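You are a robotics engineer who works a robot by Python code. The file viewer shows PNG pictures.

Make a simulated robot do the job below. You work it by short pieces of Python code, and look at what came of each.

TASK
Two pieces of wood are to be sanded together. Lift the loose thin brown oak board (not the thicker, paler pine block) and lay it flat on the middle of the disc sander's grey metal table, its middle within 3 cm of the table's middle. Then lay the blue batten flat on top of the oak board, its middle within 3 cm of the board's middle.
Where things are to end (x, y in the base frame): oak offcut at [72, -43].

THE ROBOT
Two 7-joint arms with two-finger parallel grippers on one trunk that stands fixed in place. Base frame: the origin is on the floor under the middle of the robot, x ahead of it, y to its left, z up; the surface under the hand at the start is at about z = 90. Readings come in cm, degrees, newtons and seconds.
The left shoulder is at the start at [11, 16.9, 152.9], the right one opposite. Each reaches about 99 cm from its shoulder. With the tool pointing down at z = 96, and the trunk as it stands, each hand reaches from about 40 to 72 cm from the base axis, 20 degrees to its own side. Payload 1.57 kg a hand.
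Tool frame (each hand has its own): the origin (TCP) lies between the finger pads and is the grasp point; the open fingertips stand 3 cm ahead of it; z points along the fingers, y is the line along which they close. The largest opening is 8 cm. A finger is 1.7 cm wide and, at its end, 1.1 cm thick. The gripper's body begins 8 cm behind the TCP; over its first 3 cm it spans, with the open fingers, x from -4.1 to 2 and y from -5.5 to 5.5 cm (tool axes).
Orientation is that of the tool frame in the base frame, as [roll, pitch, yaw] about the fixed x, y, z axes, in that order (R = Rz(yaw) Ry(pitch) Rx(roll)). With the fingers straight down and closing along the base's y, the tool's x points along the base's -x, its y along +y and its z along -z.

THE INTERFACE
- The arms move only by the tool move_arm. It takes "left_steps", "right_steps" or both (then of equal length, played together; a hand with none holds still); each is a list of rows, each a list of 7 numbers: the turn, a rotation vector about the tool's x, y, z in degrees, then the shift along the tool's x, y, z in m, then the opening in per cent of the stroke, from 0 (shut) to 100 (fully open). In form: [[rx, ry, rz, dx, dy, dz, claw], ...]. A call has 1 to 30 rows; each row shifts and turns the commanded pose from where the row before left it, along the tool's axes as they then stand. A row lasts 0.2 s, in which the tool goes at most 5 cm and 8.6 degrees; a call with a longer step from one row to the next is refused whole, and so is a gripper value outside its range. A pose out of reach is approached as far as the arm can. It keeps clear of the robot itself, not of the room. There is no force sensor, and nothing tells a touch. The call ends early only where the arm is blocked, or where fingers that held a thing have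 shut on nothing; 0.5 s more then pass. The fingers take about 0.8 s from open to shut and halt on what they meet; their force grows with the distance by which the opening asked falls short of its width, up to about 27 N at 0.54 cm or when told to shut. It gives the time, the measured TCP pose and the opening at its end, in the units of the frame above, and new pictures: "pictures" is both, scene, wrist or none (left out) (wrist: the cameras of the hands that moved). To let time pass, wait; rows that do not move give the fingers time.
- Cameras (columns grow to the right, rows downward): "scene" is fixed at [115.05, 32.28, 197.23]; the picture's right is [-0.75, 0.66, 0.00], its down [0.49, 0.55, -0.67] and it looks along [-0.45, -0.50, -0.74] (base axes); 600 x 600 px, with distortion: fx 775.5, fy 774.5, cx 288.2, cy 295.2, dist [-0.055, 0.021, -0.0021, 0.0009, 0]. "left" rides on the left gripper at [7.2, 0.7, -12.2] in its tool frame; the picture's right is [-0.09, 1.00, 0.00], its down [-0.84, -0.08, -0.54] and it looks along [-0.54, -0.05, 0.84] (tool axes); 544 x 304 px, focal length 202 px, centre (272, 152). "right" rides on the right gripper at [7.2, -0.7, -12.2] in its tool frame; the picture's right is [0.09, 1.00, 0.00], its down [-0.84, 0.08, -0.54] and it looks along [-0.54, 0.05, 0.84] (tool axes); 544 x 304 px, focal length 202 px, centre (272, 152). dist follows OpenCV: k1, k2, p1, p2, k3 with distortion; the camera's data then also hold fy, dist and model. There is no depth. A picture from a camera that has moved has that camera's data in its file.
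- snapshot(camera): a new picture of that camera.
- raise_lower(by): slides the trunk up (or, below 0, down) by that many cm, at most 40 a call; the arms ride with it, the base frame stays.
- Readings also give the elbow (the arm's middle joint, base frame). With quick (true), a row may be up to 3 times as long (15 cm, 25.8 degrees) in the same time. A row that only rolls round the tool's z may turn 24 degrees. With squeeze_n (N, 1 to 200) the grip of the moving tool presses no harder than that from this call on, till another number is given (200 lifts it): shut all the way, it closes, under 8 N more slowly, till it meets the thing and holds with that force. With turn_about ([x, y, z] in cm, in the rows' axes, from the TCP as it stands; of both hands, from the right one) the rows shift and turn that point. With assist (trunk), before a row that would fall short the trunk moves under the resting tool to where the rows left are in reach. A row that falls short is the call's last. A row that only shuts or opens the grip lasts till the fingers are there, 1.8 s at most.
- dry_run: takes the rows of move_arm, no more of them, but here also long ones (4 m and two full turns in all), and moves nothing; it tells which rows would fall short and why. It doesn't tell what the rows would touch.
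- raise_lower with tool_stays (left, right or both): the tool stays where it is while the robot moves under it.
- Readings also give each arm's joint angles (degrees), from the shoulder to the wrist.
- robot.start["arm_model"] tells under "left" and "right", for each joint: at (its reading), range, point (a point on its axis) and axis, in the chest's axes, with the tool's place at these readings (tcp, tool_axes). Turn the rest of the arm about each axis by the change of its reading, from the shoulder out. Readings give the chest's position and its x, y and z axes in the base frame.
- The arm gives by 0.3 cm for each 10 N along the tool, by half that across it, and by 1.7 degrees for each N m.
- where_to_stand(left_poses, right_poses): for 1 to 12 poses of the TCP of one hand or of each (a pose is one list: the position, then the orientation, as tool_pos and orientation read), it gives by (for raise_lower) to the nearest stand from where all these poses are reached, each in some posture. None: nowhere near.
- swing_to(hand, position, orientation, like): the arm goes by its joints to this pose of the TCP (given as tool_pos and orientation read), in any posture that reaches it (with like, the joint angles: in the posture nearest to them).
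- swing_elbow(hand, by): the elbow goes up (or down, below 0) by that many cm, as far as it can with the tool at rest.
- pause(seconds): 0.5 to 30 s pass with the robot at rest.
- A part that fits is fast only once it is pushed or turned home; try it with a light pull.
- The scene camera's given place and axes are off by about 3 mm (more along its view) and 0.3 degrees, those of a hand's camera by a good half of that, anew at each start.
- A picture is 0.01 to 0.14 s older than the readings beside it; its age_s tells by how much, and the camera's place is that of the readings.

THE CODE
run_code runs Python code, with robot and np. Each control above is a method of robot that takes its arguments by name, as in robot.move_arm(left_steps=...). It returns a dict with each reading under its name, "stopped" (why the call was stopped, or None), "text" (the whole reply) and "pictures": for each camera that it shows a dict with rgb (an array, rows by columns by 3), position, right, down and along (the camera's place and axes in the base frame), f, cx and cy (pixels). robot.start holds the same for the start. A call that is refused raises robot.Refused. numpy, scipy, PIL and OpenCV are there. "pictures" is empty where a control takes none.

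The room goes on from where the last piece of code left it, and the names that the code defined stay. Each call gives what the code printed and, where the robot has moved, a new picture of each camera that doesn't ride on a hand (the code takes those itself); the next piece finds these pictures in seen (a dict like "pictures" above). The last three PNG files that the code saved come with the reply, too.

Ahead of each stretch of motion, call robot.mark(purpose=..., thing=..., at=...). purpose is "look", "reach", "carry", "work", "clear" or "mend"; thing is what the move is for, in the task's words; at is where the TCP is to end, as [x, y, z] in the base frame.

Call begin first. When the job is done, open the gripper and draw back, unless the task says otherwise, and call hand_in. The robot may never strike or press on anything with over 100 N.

Request:
begin()

```text
The code runs in /workdir/runs/start0.
time: 0.0
left_tool_pos: [71.38, 3.1, 122.07]
left_orientation: [179.9, -0.1, -179.8]
left_gripper_width: 7.98
left_joint angles: [-12.6, 35.0, -0.2, 0.6, 0.1, -35.8, 13.1]
left_elbow: [51.81, 7.73, 147.05]
right_tool_pos: [51.4, -49.34, 126.29]
right_orientation: [179.8, -0.1, -180.0]
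right_gripper_width: 7.98
right_joint angles: [-19.2, 37.4, 35.4, 5.8, -23.9, -39.5, -62.3]
right_elbow: [42.11, -32.22, 148.16]
trunk travel left (down, up): [-84.2, 4.8]
chest position: [0.62, -0.06, 144.32]
chest axes: [[1.0, 0.0004, -0.0034], [-0.0004, 1.0, 0.0009], [0.0034, -0.0009, 1.0]]
at 0 s; pictures: scene
```

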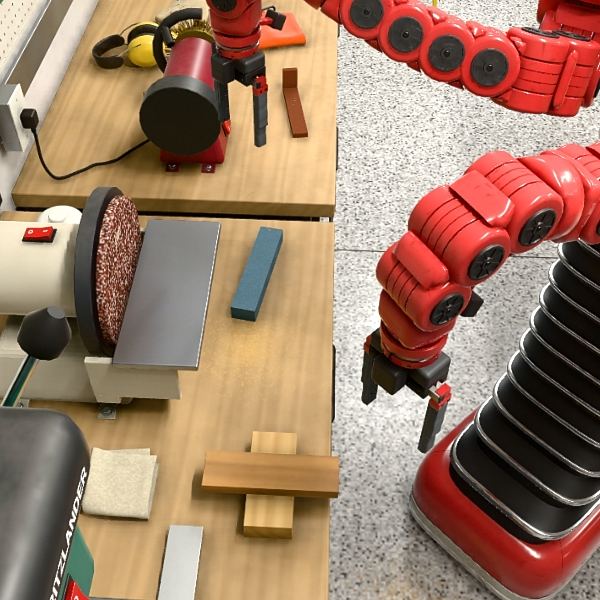

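```python
from PIL import Image
import cv2
print(robot.start.keys())
print(robot.start['arm_model'])
P={}
for c in ['scene','left','right']:
    r=robot.snapshot(camera=c)
    p=r['pictures'][c]; P[c]=p
    print(c,{k:v for k,v in p.items() if k!='rgb'})
    im=Image.fromarray(p['rgb']); im=im.resize((im.width*2,im.height*2),Image.LANCZOS); im.save(c+'.png')
print(r['text'])
```

```text
dict_keys(['stopped', 'text', 'time', 'left_tool_pos', 'left_orientation', 'left_gripper_width', 'left_joint angles', 'left_elbow', 'right_tool_pos', 'right_orientation', 'right_gripper_width', 'right_joint angles', 'right_elbow', 'trunk travel left (down, up)', 'chest position', 'chest axes', 'pictures', 'arm_model'])
{'left': {'at': [-12.59, 35.0, -0.21, 0.62, 0.08, -35.81, 13.06], 'range': [[-141.0, 141.0], [-24.0, 37.0], [-36.0, 36.0], [-17.0, 37.0], [-164.0, 164.0], [-39.0, 39.0], [-172.0, 172.0]], 'point': [[10.48, 17.08, 8.58], [19.03, 15.16, -6.58], [29.87, 12.72, -3.56], [51.43, 7.73, 2.85], [56.77, 6.5, 4.6], [70.47, 3.33, -0.18], [70.5, 3.33, -6.18]], 'axis': [[-0.0034, 0.0009, 1.0], [-0.6538, -2.9279, 0.0004], [-0.512, 0.1146, 1.93], [-0.8995, -3.8975, -0.0072], [-0.9281, 0.2148, -0.3041], [-0.6759, -2.9229, -0.0014], [-0.0048, 0.0006, 1.0]], 'slides': [False, False, False, False, False, False, False], 'tcp': [70.57, 3.32, -21.68], 'tool_axes': [[-1.0, -0.0006, -0.0048], [-0.0006, 1.0, -0.0006], [0.0048, -0.0006, -1.0]]}, 'right': {'at': [-19.15, 37.4, 35.45, 5.81, -23.87, -39.52, -62.32], 'range': [[-141.0, 141.0], [-24.0, 37.0], [-36.0, 36.0], [-17.0, 37.0], [-164.0, 164.0], [-39.0, 39.0], [-172.0, 172.0]], 'point': [[10.48, -16.8, 8.61], [19.08, -13.84, -5.95], [29.3, -13.82, -1.97], [41.53, -32.18, 4.1], [43.87, -36.66, 6.87], [50.44, -49.15, 3.98], [50.47, -49.16, -2.02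]], 'axis': [[0.0034, -0.0009, -1.0], [0.9842, -2.834, 0.0059], [0.7199, 0.2461, -1.8496], [-2.8715, -2.3864, -1.4352], [0.4056, -0.7773, 0.481], [-2.6563, -1.3942, -0.0132], [0.0054, -0.0009, -1.0]], 'slides': [False, False, False, False, False, False, False], 'tcp': [50.56, -49.17, -17.52], 'tool_axes': [[-1.0, -0.0002, -0.0054], [-0.0002, 1.0, -0.0009], [0.0054, -0.0009, -1.0]]}}
scene {'position': array([115.05,  32.28, 197.23]), 'right': array([-0.7471,  0.6647,  0.    ]), 'down': array([ 0.4935,  0.5547, -0.6698]), 'along': array([-0.4453, -0.5004, -0.7425]), 'f': 775.5, 'cx': 288.2, 'cy': 295.2, 'fy': 774.5, 'dist': array([-0.055 ,  0.021 , -0.0021,  0.0009,  0.    ]), 'model': 'radial', 'age_s': 0.052}
left {'position': array([ 64.24,   3.79, 134.28]), 'right': array([0.0932, 0.9956, 0.0017]), 'down': array([ 0.8381, -0.0794,  0.5398]), 'along': array([ 0.5375, -0.0489, -0.8418]), 'f': 201.5, 'cx': 272.0, 'cy': 152.0, 'age_s': 0.033}
right {'position': array([ 44.21, -50.18, 138.47]), 'right': array([-9.230e-02,  9.957e-01,  3.000e-04]), 'down': array([0.838 , 0.0776, 0.54  ]), 'along': array([ 0.5377,  0.0501, -0.8417]), 'f': 201.5, 'cx': 272.0, 'cy': 152.0, 'age_s': 0.043}
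taken
at 0 s; pictures: scene.png, left.png, right.png
```

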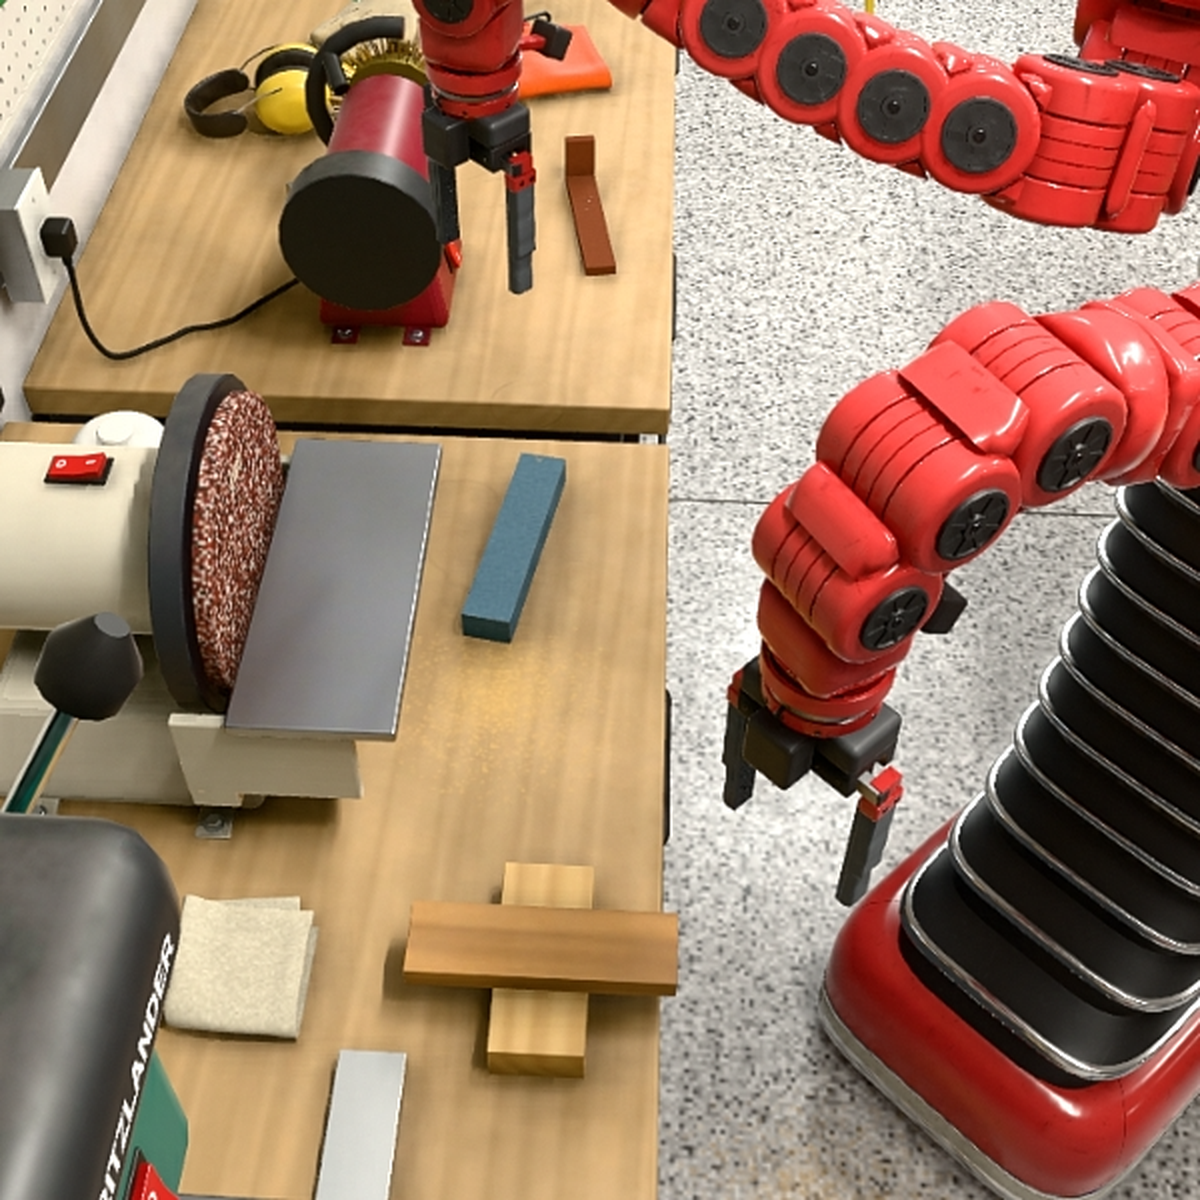

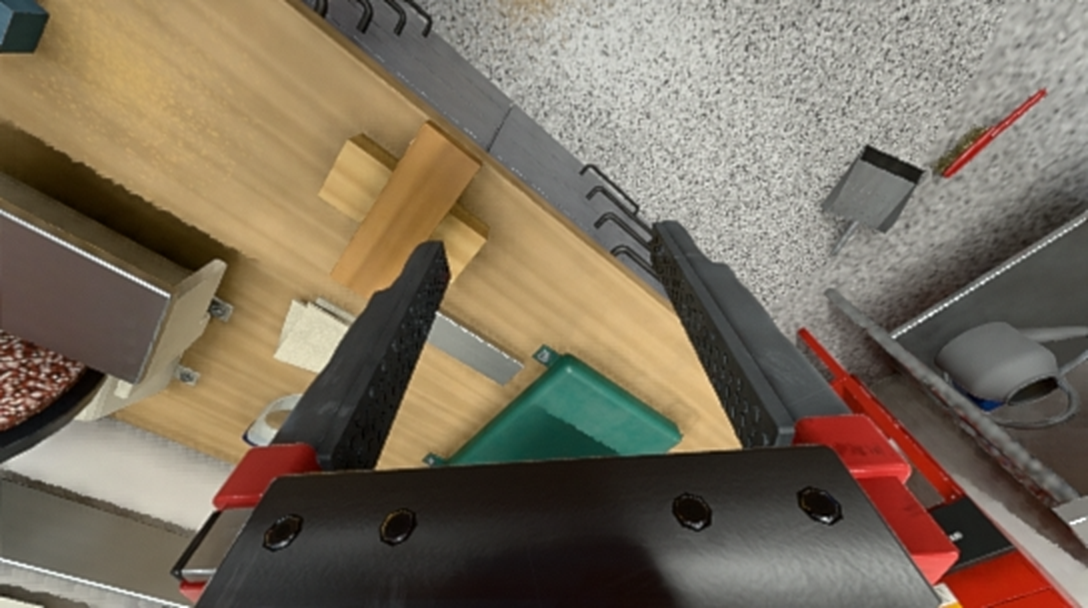

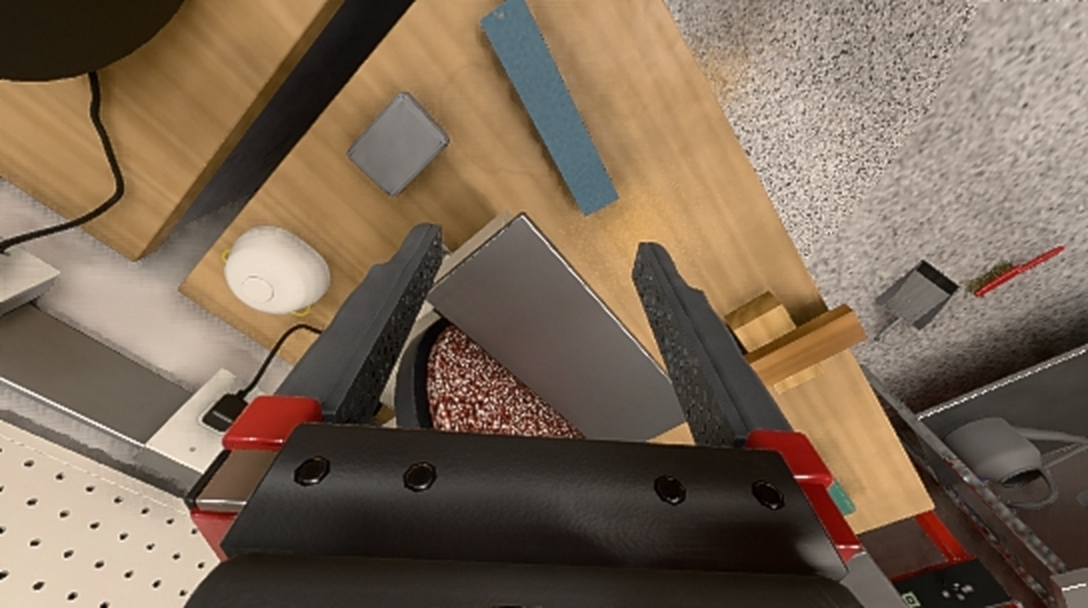

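```python
from PIL import ImageDraw
def crop(p,box,s,name,step=10,pts=None):
    x0,y0,x1,y1=box
    im=Image.fromarray(p['rgb']).crop(box).resize(((x1-x0)*s,(y1-y0)*s),Image.BICUBIC)
    d=ImageDraw.Draw(im)
    for x in range((x0//step+1)*step,x1,step):
        d.line([((x-x0+.5)*s,0),((x-x0+.5)*s,8)],fill=(255,0,255)); d.text(((x-x0+.5)*s-8,10),str(x),fill=(255,0,255))
    for y in range((y0//step+1)*step,y1,step):
        d.line([(0,(y-y0+.5)*s),(8,(y-y0+.5)*s)],fill=(255,0,255)); d.text((10,(y-y0+.5)*s-5),str(y),fill=(255,0,255))
    if pts is not None:
        for u,v in pts:
            X=(u-x0+.5)*s;Y=(v-y0+.5)*s
            d.ellipse([X-3,Y-3,X+3,Y+3],outline=(0,255,0))
    im.save(name)
def ray(p,u,v):
    K=np.array([[p['f'],0,p['cx']],[0,p.get('fy',p['f']),p['cy']],[0,0,1.]])
    x,y=cv2.undistortPoints(np.array([[[u,v]]],float),K,np.array(p.get('dist',np.zeros(5)),float))[0,0]
    d=x*p['right']+y*p['down']+p['along']
    return np.array(p['position'],float),d/np.linalg.norm(d)
def onz(p,u,v,z):
    o,d=ray(p,u,v); return o+d*(z-o[2])/d[2]
def tri(obs):
    A=np.zeros((3,3));b=np.zeros(3);R=[]
    for p,u,v in obs:
        o,d=ray(p,u,v);M=np.eye(3)-np.outer(d,d);A+=M;b+=M@o;R.append((M,o))
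    x=np.linalg.solve(A,b)
    return x,[round(np.linalg.norm(M@(x-o)),2) for M,o in R]
def proj(p,X):
    X=np.atleast_2d(np.array(X,float))-p['position']
    c=np.stack([X@p['right'],X@p['down'],X@p['along']],1)
    K=np.array([[p['f'],0,p['cx']],[0,p.get('fy',p['f']),p['cy']],[0,0,1.]])
    return cv2.projectPoints(c,np.zeros(3),np.zeros(3),K,np.array(p.get('dist',np.zeros(5)),float))[0][:,0]
np.set_printoptions(precision=2,suppress=True)
crop(P['scene'],(180,415,360,555),6,'a.png')
crop(P['left'],(140,45,270,165),8,'b.png')
crop(P['right'],(345,125,455,215),9,'c.png')
```

```text
at 0 s; pictures: a.png, b.png, c.png
```

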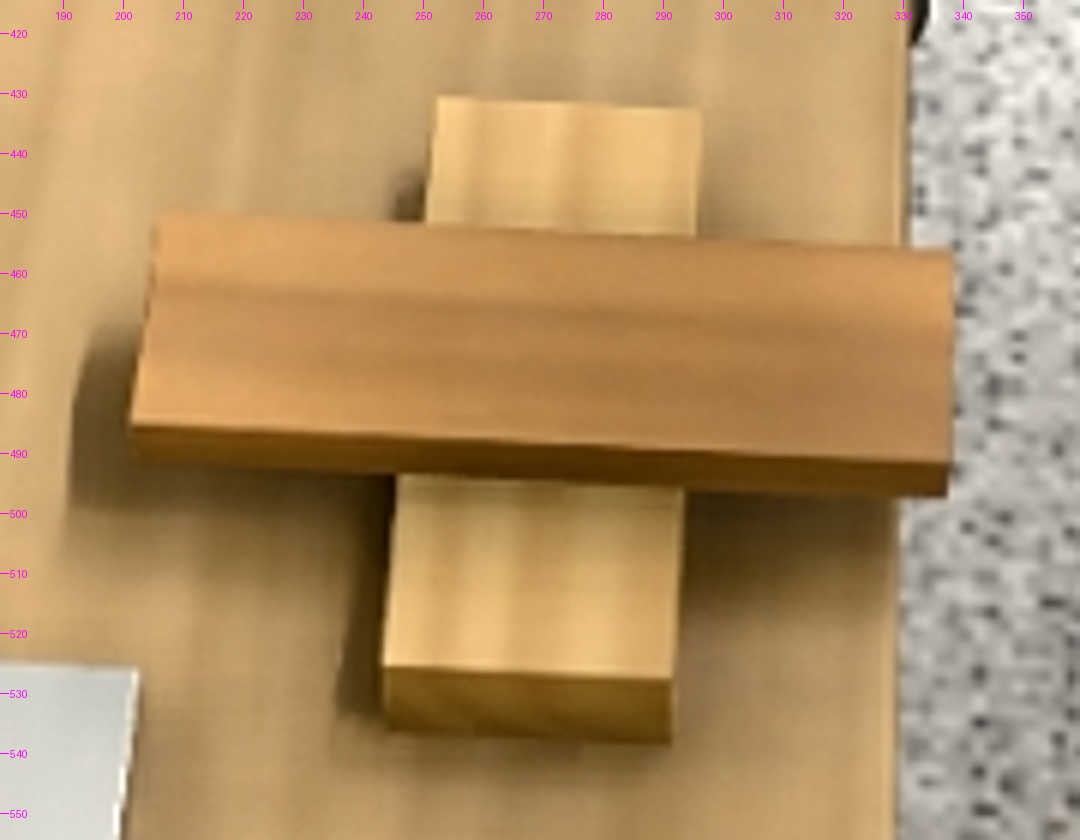

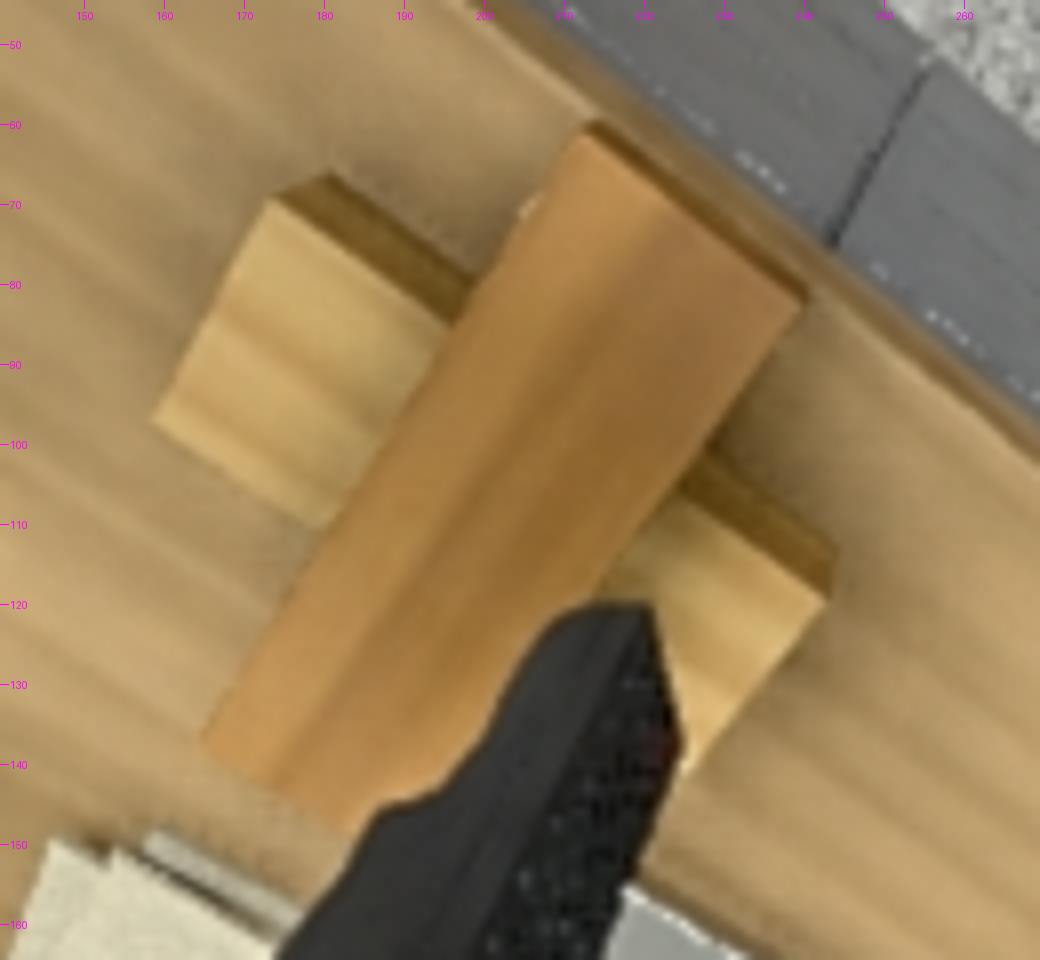

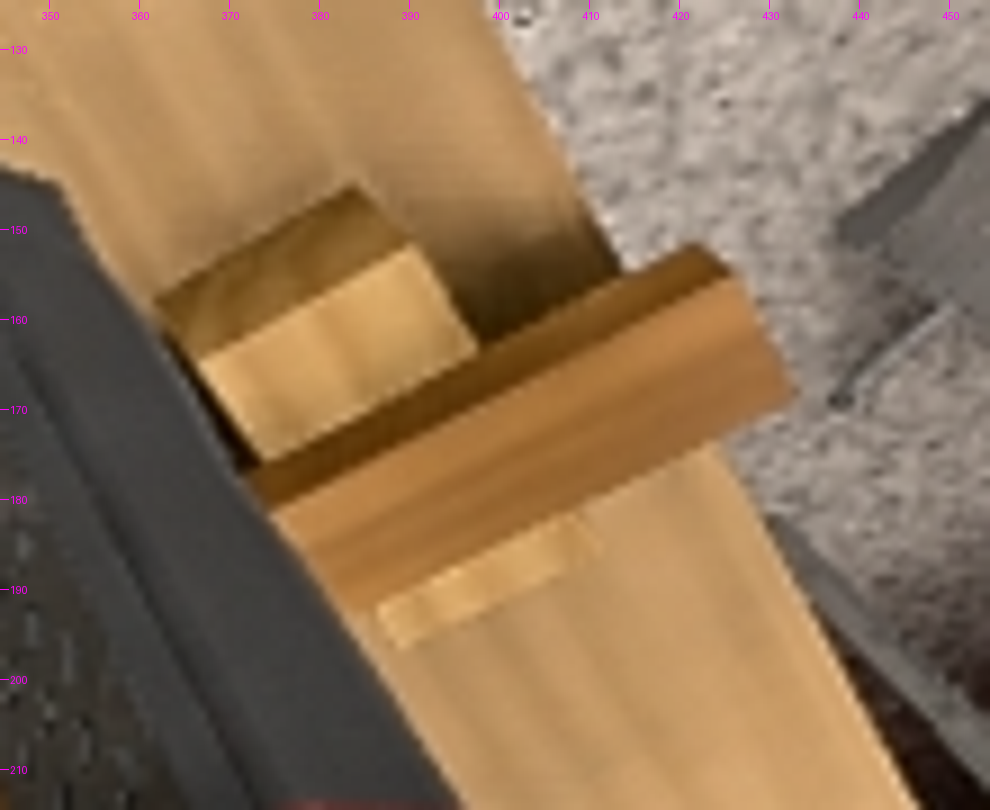

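```python
S,L,Rr=P['scene'],P['left'],P['right']
print('board top')
print(tri([(S,338.3,456),(L,212.5,61.5),(Rr,425.7,155.2)]))
print(tri([(S,338,491.5),(L,239.7,83),(Rr,433,168.3)]))
print(tri([(S,205.7,449.8),(L,164.3,137.3)]))
print('board bottom')
print(tri([(L,214,59),(Rr,421.7,151.3)]))
print(tri([(S,337.3,497.3),(L,240.8,80.5)]))
print('pine top')
print(tri([(S,296.3,432.5),(L,173.3,69),(Rr,390.3,151.7)]))
print(tri([(S,252.5,430.5),(L,158.3,96.8),(Rr,366.3,165)]))
print(tri([(S,291.7,527.5),(L,243,119.3),(Rr,411,185)]))
print('pine bottom')
print(tri([(L,180.7,65.8),(Rr,383.7,145)]))
print(tri([(S,291.3,538.5),(L,244.3,113)]))
crop(S,(95,200,305,385),5,'a.png')
crop(Rr,(195,0,355,230),5,'b.png')
crop(L,(0,0,130,230),5,'c.png')
```

```text
board top
(array([69.39, -7.5 , 94.53]), [np.float64(0.14), np.float64(0.26), np.float64(0.15)])
(array([73.52, -3.26, 94.43]), [np.float64(0.14), np.float64(0.13), np.float64(0.08)])
(array([ 83.63, -22.11,  94.12]), [np.float64(0.24), np.float64(0.24)])
board bottom
(array([69.12, -7.59, 93.01]), [np.float64(0.21), np.float64(0.21)])
(array([73.46, -3.41, 92.15]), [np.float64(0.08), np.float64(0.08)])
pine top
(array([ 70.34, -15.79,  92.57]), [np.float64(0.31), np.float64(0.38), np.float64(0.17)])
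(array([ 75.27, -20.72,  92.61]), [np.float64(0.33), np.float64(0.39), np.float64(0.15)])
(array([81.73, -4.3 , 92.34]), [np.float64(0.08), np.float64(0.02), np.float64(0.09)])
pine bottom
(array([ 70.17, -15.85,  89.24]), [np.float64(0.21), np.float64(0.21)])
(array([81.77, -4.44, 88.49]), [np.float64(0.01), np.float64(0.01)])
at 0 s; pictures: a.png, b.png, c.png
```

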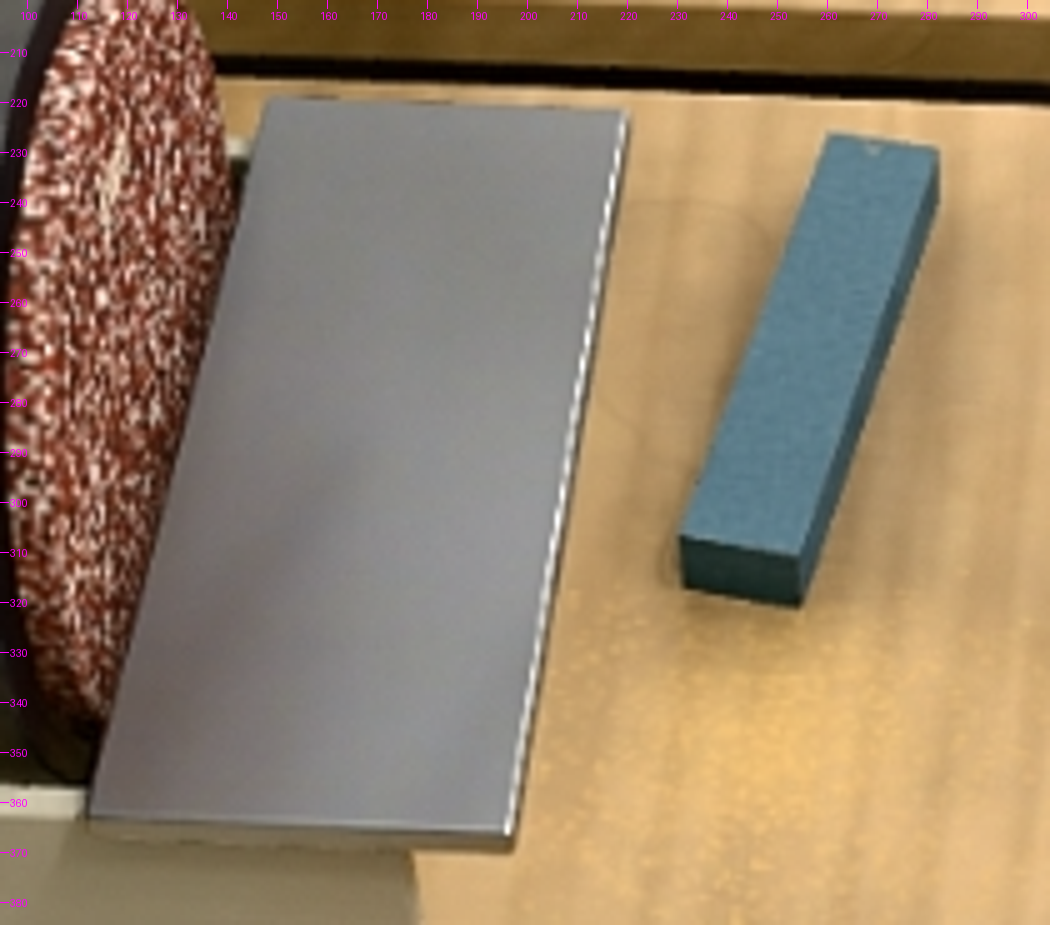

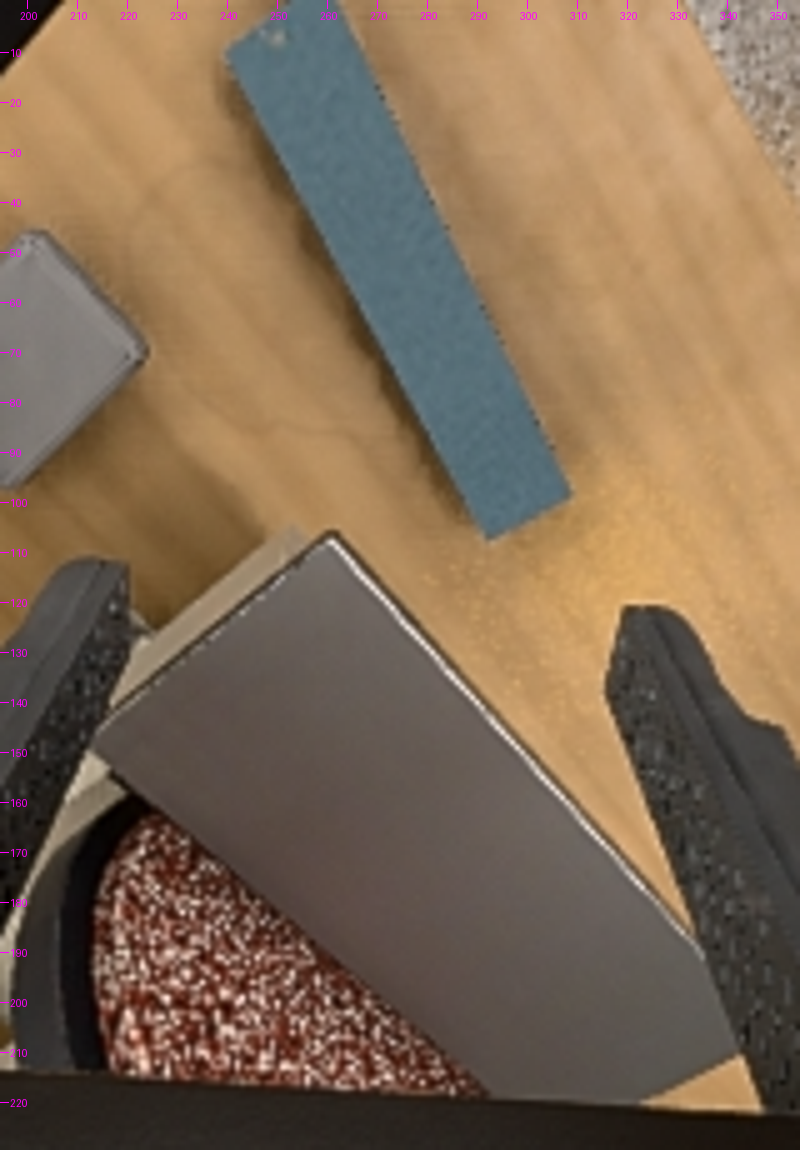

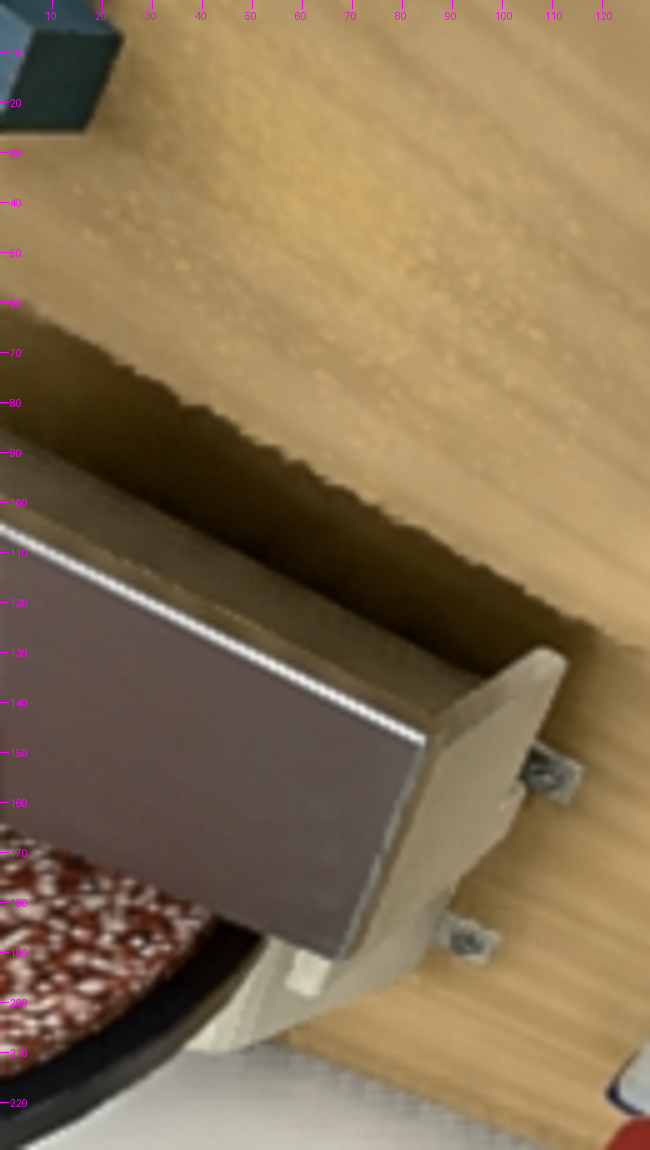

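```python
print('table')
print(tri([(S,219.7,222),(Rr,260.6,107)]))
print(tri([(S,148,219.3),(Rr,212.5,148.7)]))
print(tri([(S,196.7,366.3),(L,85,147.5)]))
print(tri([(S,112,363),(L,67,191.3)]))
print('batten top')
print(tri([(S,259.8,226),(Rr,239.3,9.5)]))
print(tri([(S,230.3,306.5),(Rr,292,107.7)]))
print(tri([(S,254.3,310.5),(Rr,309,98),(L,6.5,5.5)]))
print('batten bottom')
print(tri([(S,254.8,321),(L,24.2,6.7)]))
print(tri([(S,231,317),(L,16.5,26)]))
for z in (103,104,105):
    T=np.array([onz(S,*uv,z) for uv in [(219.7,222),(148,219.3),(112,363),(196.7,366.3)]]);print(z,T,T.mean(0))
for z in (94.4,):
    T=np.array([onz(S,*uv,z) for uv in [(338.3,456),(338,491.5),(201.3,485.2),(205.7,449.8)]]);print(z,T,T.mean(0), [np.linalg.norm(T[i]-T[i-1]) for i in range(4)])
```

```text
table
(array([ 56.85, -51.1 , 104.51]), [np.float64(0.12), np.float64(0.12)])
(array([ 66.08, -59.93, 104.76]), [np.float64(0.04), np.float64(0.04)])
(array([ 79.05, -28.76, 105.04]), [np.float64(0.46), np.float64(0.46)])
(array([ 88.09, -37.72, 105.16]), [np.float64(0.62), np.float64(0.62)])
batten top
(array([ 42.91, -56.87,  90.98]), [np.float64(0.34), np.float64(0.34)])
(array([ 61.19, -43.82,  91.42]), [np.float64(0.15), np.float64(0.15)])
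(array([ 58.17, -40.31,  91.91]), [np.float64(0.65), np.float64(0.14), np.float64(0.67)])
batten bottom
(array([ 57.73, -41.46,  87.66]), [np.float64(0.59), np.float64(0.59)])
(array([ 60.47, -45.06,  87.81]), [np.float64(0.61), np.float64(0.61)])
103 [[ 55.96 -52.58 103.  ]
 [ 65.16 -61.74 103.  ]
 [ 87.84 -38.65 103.  ]
 [ 78.54 -29.59 103.  ]] [ 71.88 -45.64 103.  ]
104 [[ 56.59 -51.67 104.  ]
 [ 65.69 -60.75 104.  ]
 [ 88.13 -37.89 104.  ]
 [ 78.93 -28.93 104.  ]] [ 72.33 -44.81 104.  ]
105 [[ 57.21 -50.77 105.  ]
 [ 66.22 -59.75 105.  ]
 [ 88.42 -37.14 105.  ]
 [ 79.32 -28.27 105.  ]] [ 72.79 -43.98 105.  ]
94.4 [[ 69.49  -7.56  94.4 ]
 [ 73.64  -3.33  94.4 ]
 [ 87.94 -17.39  94.4 ]
 [ 83.79 -21.69  94.4 ]] [ 78.71 -12.49  94.4 ] [np.float64(20.108667993538837), np.float64(5.926826877432315), np.float64(20.049786341553006), np.float64(5.981455729330994)]
at 0 s; pictures: none, as the robot has not moved
```

```python
from scipy.spatial.transform import Rotation as Rot
for name,poses in {
 'board a':[[78.7,-12.5,96,180,0,135]],
 'board b':[[78.7,-12.5,96,180,0,-45]],
 'table a':[[72,-43,108.3,180,0,-135],[72,-43,116,180,0,-135]],
 'table b':[[72,-43,108.3,180,0,45],[72,-43,116,180,0,45]],
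 'batten':[[50.5,-48.6,92.5,180,0,-144]],
 'all':[[78.7,-12.5,96,180,0,135],[72,-43,108.3,180,0,-135],[72,-43,114,180,0,-135],[50.5,-48.6,92.5,180,0,-144]]}.items():
    try: print(name, robot.where_to_stand(right_poses=poses)['text'])
    except Exception as e: print(name,e)
crop(S,(0,170,170,420),4,'a.png')
crop(S,(350,290,490,460),6,'b.png')
crop(S,(190,0,310,160),6,'c.png')
```

```text
board a by: None
board b by: None
table a by: None
table b by: None
batten by: -10.0
all by: None
at 0 s; pictures: scene, a.png, b.png, c.png
```

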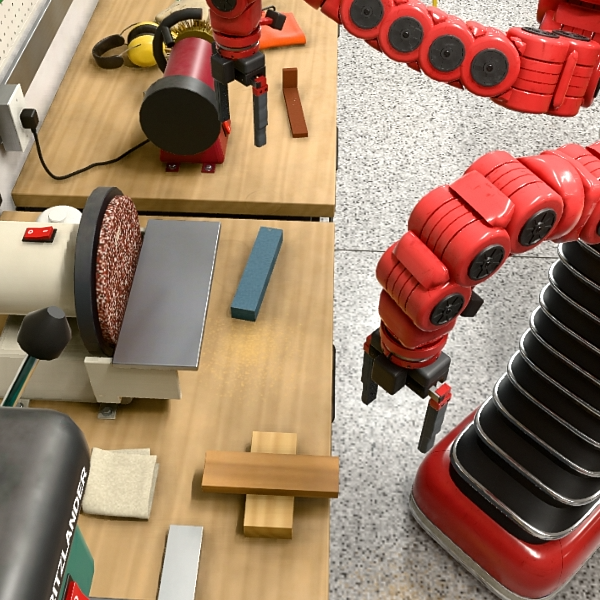

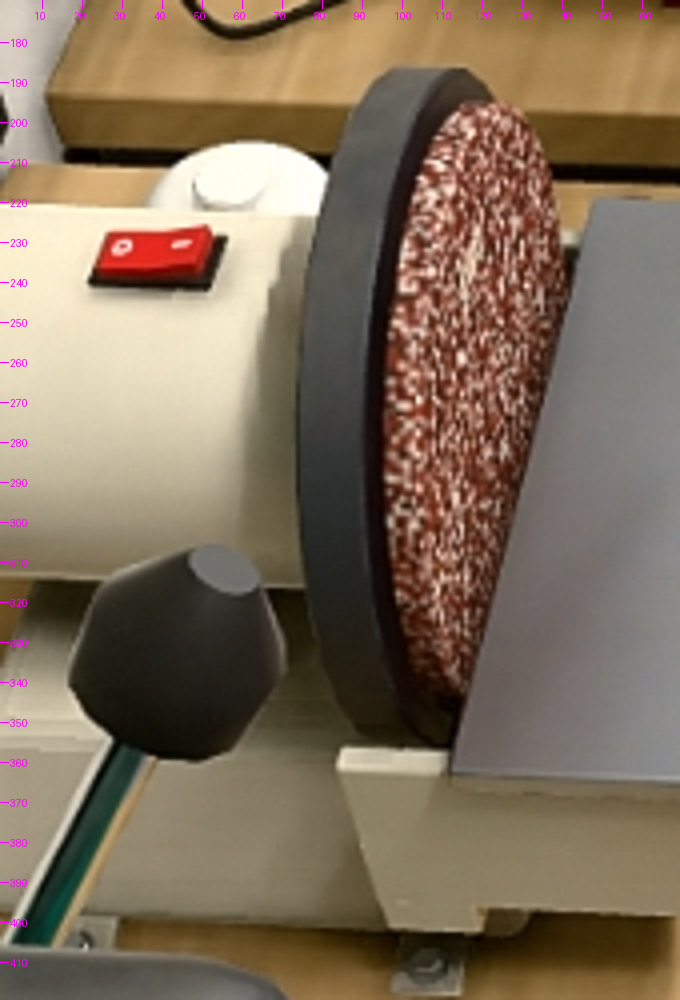

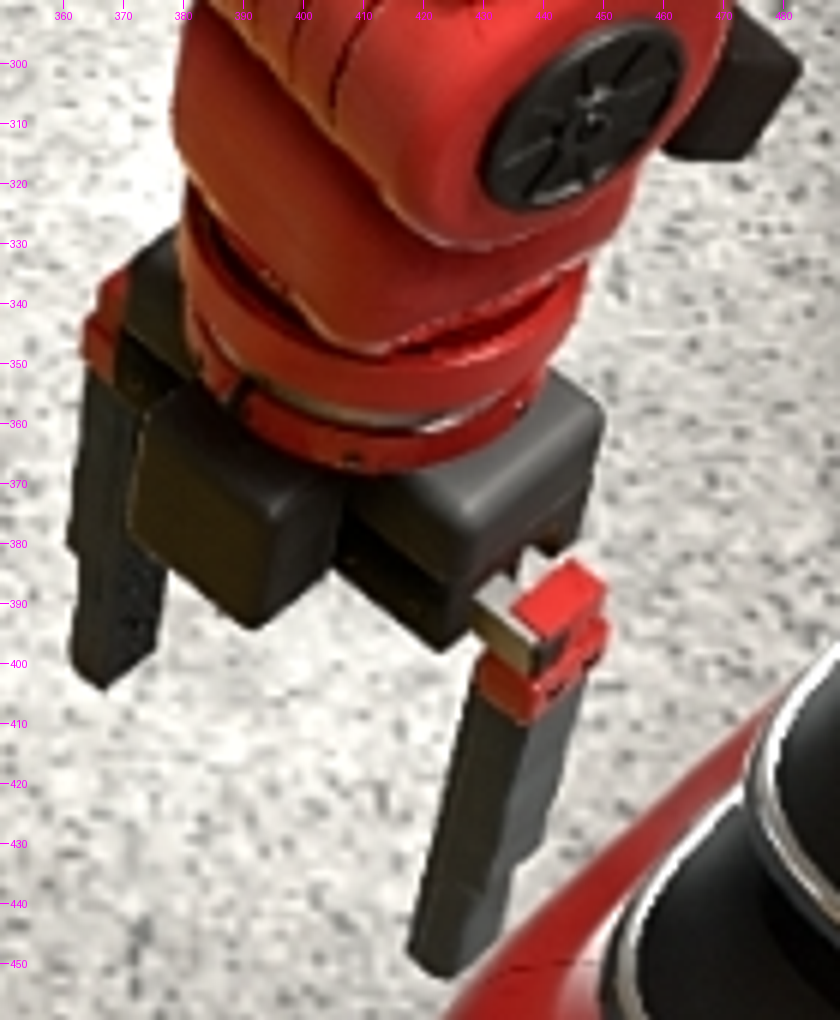

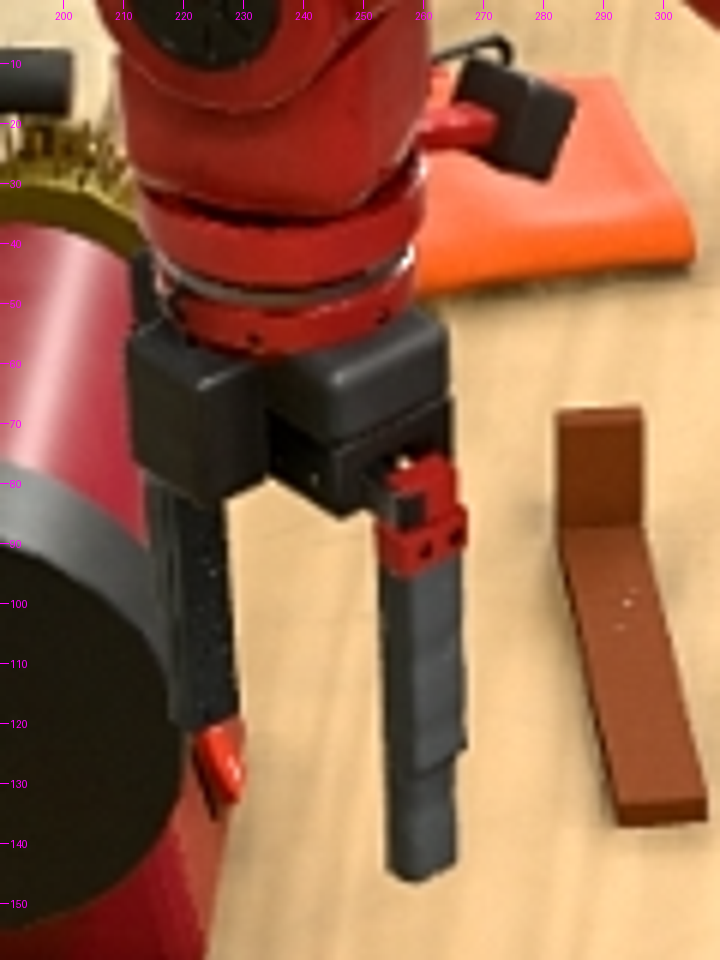

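```python
from scipy.optimize import least_squares
AM=robot.start['arm_model']
def rx(a): c,s=np.cos(a),np.sin(a); return np.array([[1,0,0],[0,c,-s],[0,s,c]])
def ry(a): c,s=np.cos(a),np.sin(a); return np.array([[c,0,s],[0,1,0],[-s,0,c]])
def rz(a): c,s=np.cos(a),np.sin(a); return np.array([[c,-s,0],[s,c,0],[0,0,1]])
def fk_chest(q,side,par,sg):
    q=np.radians(q)*sg
    a0,l2,a1,l3,a2,l4,a3,a4,l6,a5,a6=par[:11]
    p=np.array(AM[side]['point'][0],float); R=ry(-0.0034)@rx(-0.0009)@rz(q[0]); pts=[p.copy()]; allp=[p.copy()]
    def go(l):
        nonlocal p
        p=p-R[:,2]*l; allp.append(p.copy())
    go(a0); R=R@ry(q[1]); go(l2); R=R@ry(q[1]); go(l2); R=R@ry(q[1]); pts.append(p)
    go(a1); R=R@rx(q[2]); go(l3); R=R@rx(q[2]); pts.append(p)
    go(a2)
    for i in range(3): R=R@ry(q[3]); go(l4)
    R=R@ry(q[3]); pts.append(p)
    go(a3); R=R@rz(q[4]); pts.append(p)
    go(a4); R=R@ry(q[5]); go(l6); R=R@ry(q[5]); go(l6); R=R@ry(q[5]); pts.append(p)
    go(a5); R=R@rz(q[6]); pts.append(p)
    go(a6); pts.append(p)
    return np.array(pts),R@np.diag([-1,1,-1]),np.array(allp)
import itertools
par0=np.array([8.4,5.8,6,5.8,6,5.8,5.8,5,5.8,6,15.5])
SG={}
for side in ['left','right']:
    res=[]
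    for sg in itertools.product([1,-1],repeat=7):
        pts,R,_=fk_chest(AM[side]['at'],side,par0,np.array(sg))
        res.append((np.abs(R-np.array(AM[side]['tool_axes']).T).sum()*30+np.abs(pts-np.array(AM[side]['point']+[AM[side]['tcp']])).sum(),sg))
    res.sort(); print(res[:3]); SG[side]=np.array(res[0][1])
def f(par):
    return np.concatenate([(fk_chest(AM[s]['at'],s,par,SG[s])[0]-np.array(AM[s]['point']+[AM[s]['tcp']])).ravel() for s in SG]+[(par-par0)*0.005])
o=least_squares(f,par0); PAR=o.x; print(PAR,np.abs(o.fun).max())
for s in SG: print(fk_chest(AM[s]['at'],s,PAR,SG[s])[1])
print(robot.start['right_joint angles'],robot.start['chest position'])
```

```text
[(np.float64(4.242700984871859), (1, -1, 1, -1, 1, -1, 1)), (np.float64(4.3341164389753635), (1, -1, 1, -1, -1, -1, 1)), (np.float64(7.483250492221068), (1, -1, -1, -1, 1, -1, 1))]
[(np.float64(4.000301876848585), (-1, -1, -1, -1, -1, -1, -1)), (np.float64(147.8782203960887), (-1, -1, -1, -1, -1, -1, 1)), (np.float64(168.41664776746015), (-1, -1, -1, -1, 1, -1, -1))]
[ 8.5   5.76  5.77  5.74  5.84  5.73  5.76  5.46  5.75  6.   15.5 ] 0.00897472413302336
[[-1. -0.  0.]
 [-0.  1. -0.]
 [-0. -0. -1.]]
[[-1.   -0.    0.01]
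 [-0.    1.   -0.  ]
 [-0.01 -0.   -1.  ]]
[-19.2, 37.4, 35.4, 5.8, -23.9, -39.5, -62.3] [0.62, -0.06, 144.32]
at 0 s; pictures: none, as the robot has not moved
```

```python
CH0=np.array(robot.start['chest position']); CA=np.array(robot.start['chest axes']).T
def fk(q,dz,side='right'):
    pts,R,allp=fk_chest(q,side,PAR,SG[side])
    c=CH0+[0,0,dz]
    return c+CA@pts[-1],CA@R,c+allp@CA.T
RNG={s:np.array(AM[s]['range']) for s in AM}
def ik(p,R,dz,q0,side='right',w=0.002,m=0.5):
    lo,hi=RNG[side][:,0]+m,RNG[side][:,1]-m
    q0=np.clip(q0,lo+1e-3,hi-1e-3); mult=np.array([1,3,2,4,1,3,1])
    def f(q):
        pp,RR,_=fk(q,dz,side)
        return np.concatenate([pp-p,Rot.from_matrix(RR@R.T).as_rotvec()*30,(q-q0)*w*mult])
    o=least_squares(f,q0,bounds=(lo,hi),max_nfev=60)
    return o.x,np.linalg.norm(o.fun[:6])
def toolR(az,t):
    # fingers point down, leaning by t toward azimuth az; camera (tool +x) on the side away from az
    return rz(np.radians(az))@ry(-np.radians(t))@np.diag([-1,1,-1])
qR0=np.array(AM['right']['at']); qL0=np.array(AM['left']['at'])
print(fk(qR0,0)[0],fk(qL0,0,'left')[0])
for nm,tip,az in [('pick',[78.7,-12.5,93.2],-44.6),('place',[72.2,-43.6,105.4],45),('batten on',[72.2,-43.6,107.6],45),('batten',[50.5,-48.6,89.8],36)]:
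    for t in (0,10,15,20,25,30,35):
        R=toolR(az,t); p=np.array(tip)-3*R[:,2]
        out=[]
        for dz in (0,-5,-10,-15,-20,-25,-30):
            q,e=ik(p,R,dz,np.array([0,30,0,0,0,-25,0.]))
            out.append(round(float(e),1))
        print(nm,t,out)
```

```text
[ 51.14 -49.2  126.59] [ 71.11   3.31 122.4 ]
pick 0 [6.6, 5.6, 4.8, 4.4, 4.4, 4.6, 5.1]
pick 10 [4.4, 3.3, 2.5, 2.1, 1.9, 2.1, 2.6]
pick 15 [3.4, 2.3, 1.5, 1.0, 0.8, 1.0, 1.5]
pick 20 [2.6, 1.4, 0.5, 0.0, 0.0, 0.0, 0.3]
pick 25 [1.9, 0.6, 0.0, 0.0, 0.0, 0.0, 0.0]
pick 30 [1.4, 0.0, 0.0, 0.0, 0.0, 0.0, 0.0]
pick 35 [1.0, 0.0, 0.0, 0.0, 0.0, 0.0, 0.0]
place 0 [3.8, 3.6, 3.6, 4.0, 4.7, 5.8, 8.1]
place 10 [2.6, 2.3, 2.4, 2.7, 3.4, 4.4, 6.5]
place 15 [2.2, 1.8, 1.8, 2.1, 2.8, 3.8, 5.6]
place 20 [1.8, 1.4, 1.4, 1.6, 2.2, 3.2, 4.8]
place 25 [1.6, 1.1, 1.0, 1.2, 1.7, 2.6, 4.0]
place 30 [1.4, 0.9, 0.7, 0.8, 1.3, 2.1, 3.4]
place 35 [1.4, 0.8, 0.5, 0.5, 0.9, 1.6, 2.8]
batten on 0 [3.7, 3.6, 3.7, 4.2, 5.1, 6.6, 9.4]
batten on 10 [2.5, 2.3, 2.5, 2.9, 3.8, 5.1, 7.7]
batten on 15 [2.0, 1.8, 1.9, 2.4, 3.1, 4.4, 6.7]
batten on 20 [1.6, 1.4, 1.5, 1.9, 2.6, 3.8, 5.8]
batten on 25 [1.3, 1.0, 1.0, 1.4, 2.1, 3.2, 4.9]
batten on 30 [1.1, 0.8, 0.7, 1.0, 1.6, 2.6, 4.1]
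batten on 35 [1.1, 0.6, 0.5, 0.7, 1.2, 2.1, 3.5]
batten 0 [0.0, 0.0, 0.9, 2.1, 2.6, 2.3, 1.5]
batten 10 [0.0, 0.0, 1.6, 2.9, 3.5, 3.4, 2.8]
batten 15 [0.0, 0.0, 1.7, 3.1, 3.8, 3.8, 3.3]
batten 20 [0.0, 0.0, 1.6, 3.2, 4.0, 4.1, 3.8]
batten 25 [0.0, 0.0, 1.4, 3.0, 4.0, 4.3, 4.2]
batten 30 [0.0, 0.0, 0.9, 2.8, 3.9, 4.4, 4.4]
batten 35 [0.0, 0.0, 0.3, 2.3, 3.7, 4.3, 4.5]
at 0 s; pictures: none, as the robot has not moved
```

```python
def corner(b,i,j,z):
    cx,cy,yaw,Ln,W=b; a=np.radians(yaw)
    return np.array([cx+i*Ln/2*np.cos(a)-j*W/2*np.sin(a),cy+i*Ln/2*np.sin(a)+j*W/2*np.cos(a),z])
def adj(p,c):
    A=np.stack([p['right'],p['down'],p['along']],1); A2=A@Rot.from_rotvec(np.radians(c[3:])).as_matrix()
    q=dict(p); q['position']=p['position']+A@c[:3]; q['right'],q['down'],q['along']=A2.T
    return q
# (object,i,j,top?,cam,pic,u,v)
OBS=[]
def add(o,i,j,top,*l):
    for c,p,u,v in l: OBS.append((o,i,j,top,c,p,u,v))
s_=lambda u,v:(0,S,u,v); l_=lambda u,v:(1,L,u,v); r_=lambda u,v:(2,Rr,u,v)
add('board',-1,-1,1,s_(338.3,456),l_(212.5,61.5),r_(425.7,155.2))
add('board',-1,1,1,s_(338,491.5),l_(239.7,83),r_(433,168.3))
add('board',1,-1,1,s_(205.7,449.8),l_(164.3,137.3))
add('board',1,1,1,s_(201.3,485.2))
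add('board',-1,-1,0,l_(214,59),r_(421.7,151.3))
add('board',-1,1,0,s_(337.3,497.3),l_(240.8,80.5))
add('pine',-1,1,1,s_(296.3,432.5),l_(173.3,69),r_(390.3,151.7))
add('pine',-1,-1,1,s_(252.5,430.5),l_(158.3,96.8),r_(366.3,165))
add('pine',1,1,1,s_(291.7,527.5),l_(243,119.3),r_(411,185))
add('pine',1,-1,1,s_(243.3,525.3),r_(388.5,196.7))
add('pine',-1,1,0,l_(180.7,65.8),r_(383.7,145))
add('pine',1,1,0,s_(291.3,538.5),l_(244.3,113))
add('table',-1,1,1,s_(219.7,222),r_(260.6,107))
add('table',-1,-1,1,s_(148,219.3),r_(212.5,148.7))
add('table',1,1,1,s_(196.7,366.3),l_(85,147.5))
add('table',1,-1,1,s_(112,363),l_(67,191.3))
add('batten',-1,-1,1,s_(259.8,226),r_(239.3,9.5))
add('batten',-1,1,1,s_(282,229))
add('batten',1,-1,1,s_(230.3,306.5),r_(292,107.7))
add('batten',1,1,1,s_(254.3,310.5),r_(309,98),l_(6.5,5.5))
add('batten',1,1,0,s_(254.8,321),l_(24.2,6.7))
add('batten',1,-1,0,s_(231,317),l_(16.5,26))
names=['board','pine','table','batten']
x0=np.array([78.7,-12.5,-44.6,20,6, 78.5,-12.5,45,16,7, 72.5,-44,45,31.5,13, 50.5,-48.6,36,22,4.2, 89,92.5,94.4,104.8,91.8]+[0]*18,float)
sig=np.array([.3,.3,.5,.3,.3,.3]+[.2,.2,.25,.2,.2,.2]*2)
def unpack(x):
    B={n:x[5*k:5*k+5] for k,n in enumerate(names)}
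    zb,zp,zo,zt,zbt=x[20:25]
    Z={'board':(zp,zo),'pine':(zb,zp),'table':(zt,zt),'batten':(zb,zbt)}
    return B,Z,x[25:43].reshape(3,6)
def resid(x,off=0.5):
    B,Z,C=unpack(x); r=[]
    for o,i,j,top,c,p,u,v in OBS:
        r+=list((proj(adj(p,C[c]),corner(B[o],i,j,Z[o][top]))[0]-[u+off,v+off])/0.5)
    return np.concatenate([r,x[25:43]/sig])
for off in (0,0.5):
    o=least_squares(resid,x0,args=(off,)); B,Z,C=unpack(o.x); sd=np.sqrt(np.diag(np.linalg.inv(o.jac.T@o.jac)))
    print(off,o.cost,np.abs(o.fun).max());print(B);print(o.x[20:25]);print(C);print(sd[:25])
print('left side things',tri([(L,435,74),(Rr,462,130)]),tri([(L,447,166),(Rr,459,208)]),tri([(L,493,202),(Rr,491,241)]))
print(onz(L,283,177,90),onz(L,341,218,90),onz(L,272,177,89))
```

```text
0 21.29678248855048 1.8500408466413774
{'board': array([ 78.28, -12.3 , -45.08,  20.01,   5.89]), 'pine': array([ 78.24, -12.29,  44.98,  16.  ,   6.94]), 'table': array([ 72.02, -43.84,  45.13,  31.67,  12.67]), 'batten': array([ 50.36, -48.03,  35.13,  22.03,   4.48])}
[ 89.62  93.29  95.23 105.76  92.5 ]
[[ 0.08 -0.12 -0.37  0.24  0.27  0.37]
 [-0.14 -0.02  0.43  0.03  0.2  -0.12]
 [ 0.14  0.02 -0.28 -0.08  0.23  0.04]]
[0.19 0.17 0.22 0.1  0.06 0.19 0.17 0.21 0.09 0.06 0.18 0.19 0.17 0.14
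 0.08 0.19 0.21 0.23 0.13 0.06 0.3  0.28 0.28 0.24 0.29]
0.5 21.1309546377058 1.8147105900361566
{'board': array([ 78.31, -12.22, -45.06,  19.98,   5.88]), 'pine': array([ 78.28, -12.2 ,  44.99,  15.98,   6.93]), 'table': array([ 72.06, -43.73,  45.13,  31.65,  12.66]), 'batten': array([ 50.42, -47.91,  35.15,  22.02,   4.48])}
[ 89.76  93.44  95.36 105.85  92.64]
[[ 0.07 -0.11 -0.41  0.28  0.25  0.36]
 [-0.16 -0.03  0.42  0.04  0.17 -0.12]
 [ 0.15  0.03 -0.27 -0.07  0.23  0.03]]
[0.19 0.17 0.22 0.1  0.06 0.19 0.17 0.21 0.09 0.06 0.18 0.19 0.17 0.14
 0.08 0.19 0.21 0.23 0.13 0.06 0.3  0.28 0.28 0.24 0.29]
left side things (array([104.28, 113.42, -11.8 ]), [np.float64(0.13), np.float64(0.13)]) (array([158.49, 116.33,  22.81]), [np.float64(0.24), np.float64(0.24)]) (array([174.93, 137.99,  41.47]), [np.float64(0.5), np.float64(0.5)])
[101.19   3.54  90.  ] [120.48  21.52  90.  ] [101.73   0.36  89.  ]
at 0 s; pictures: none, as the robot has not moved
```

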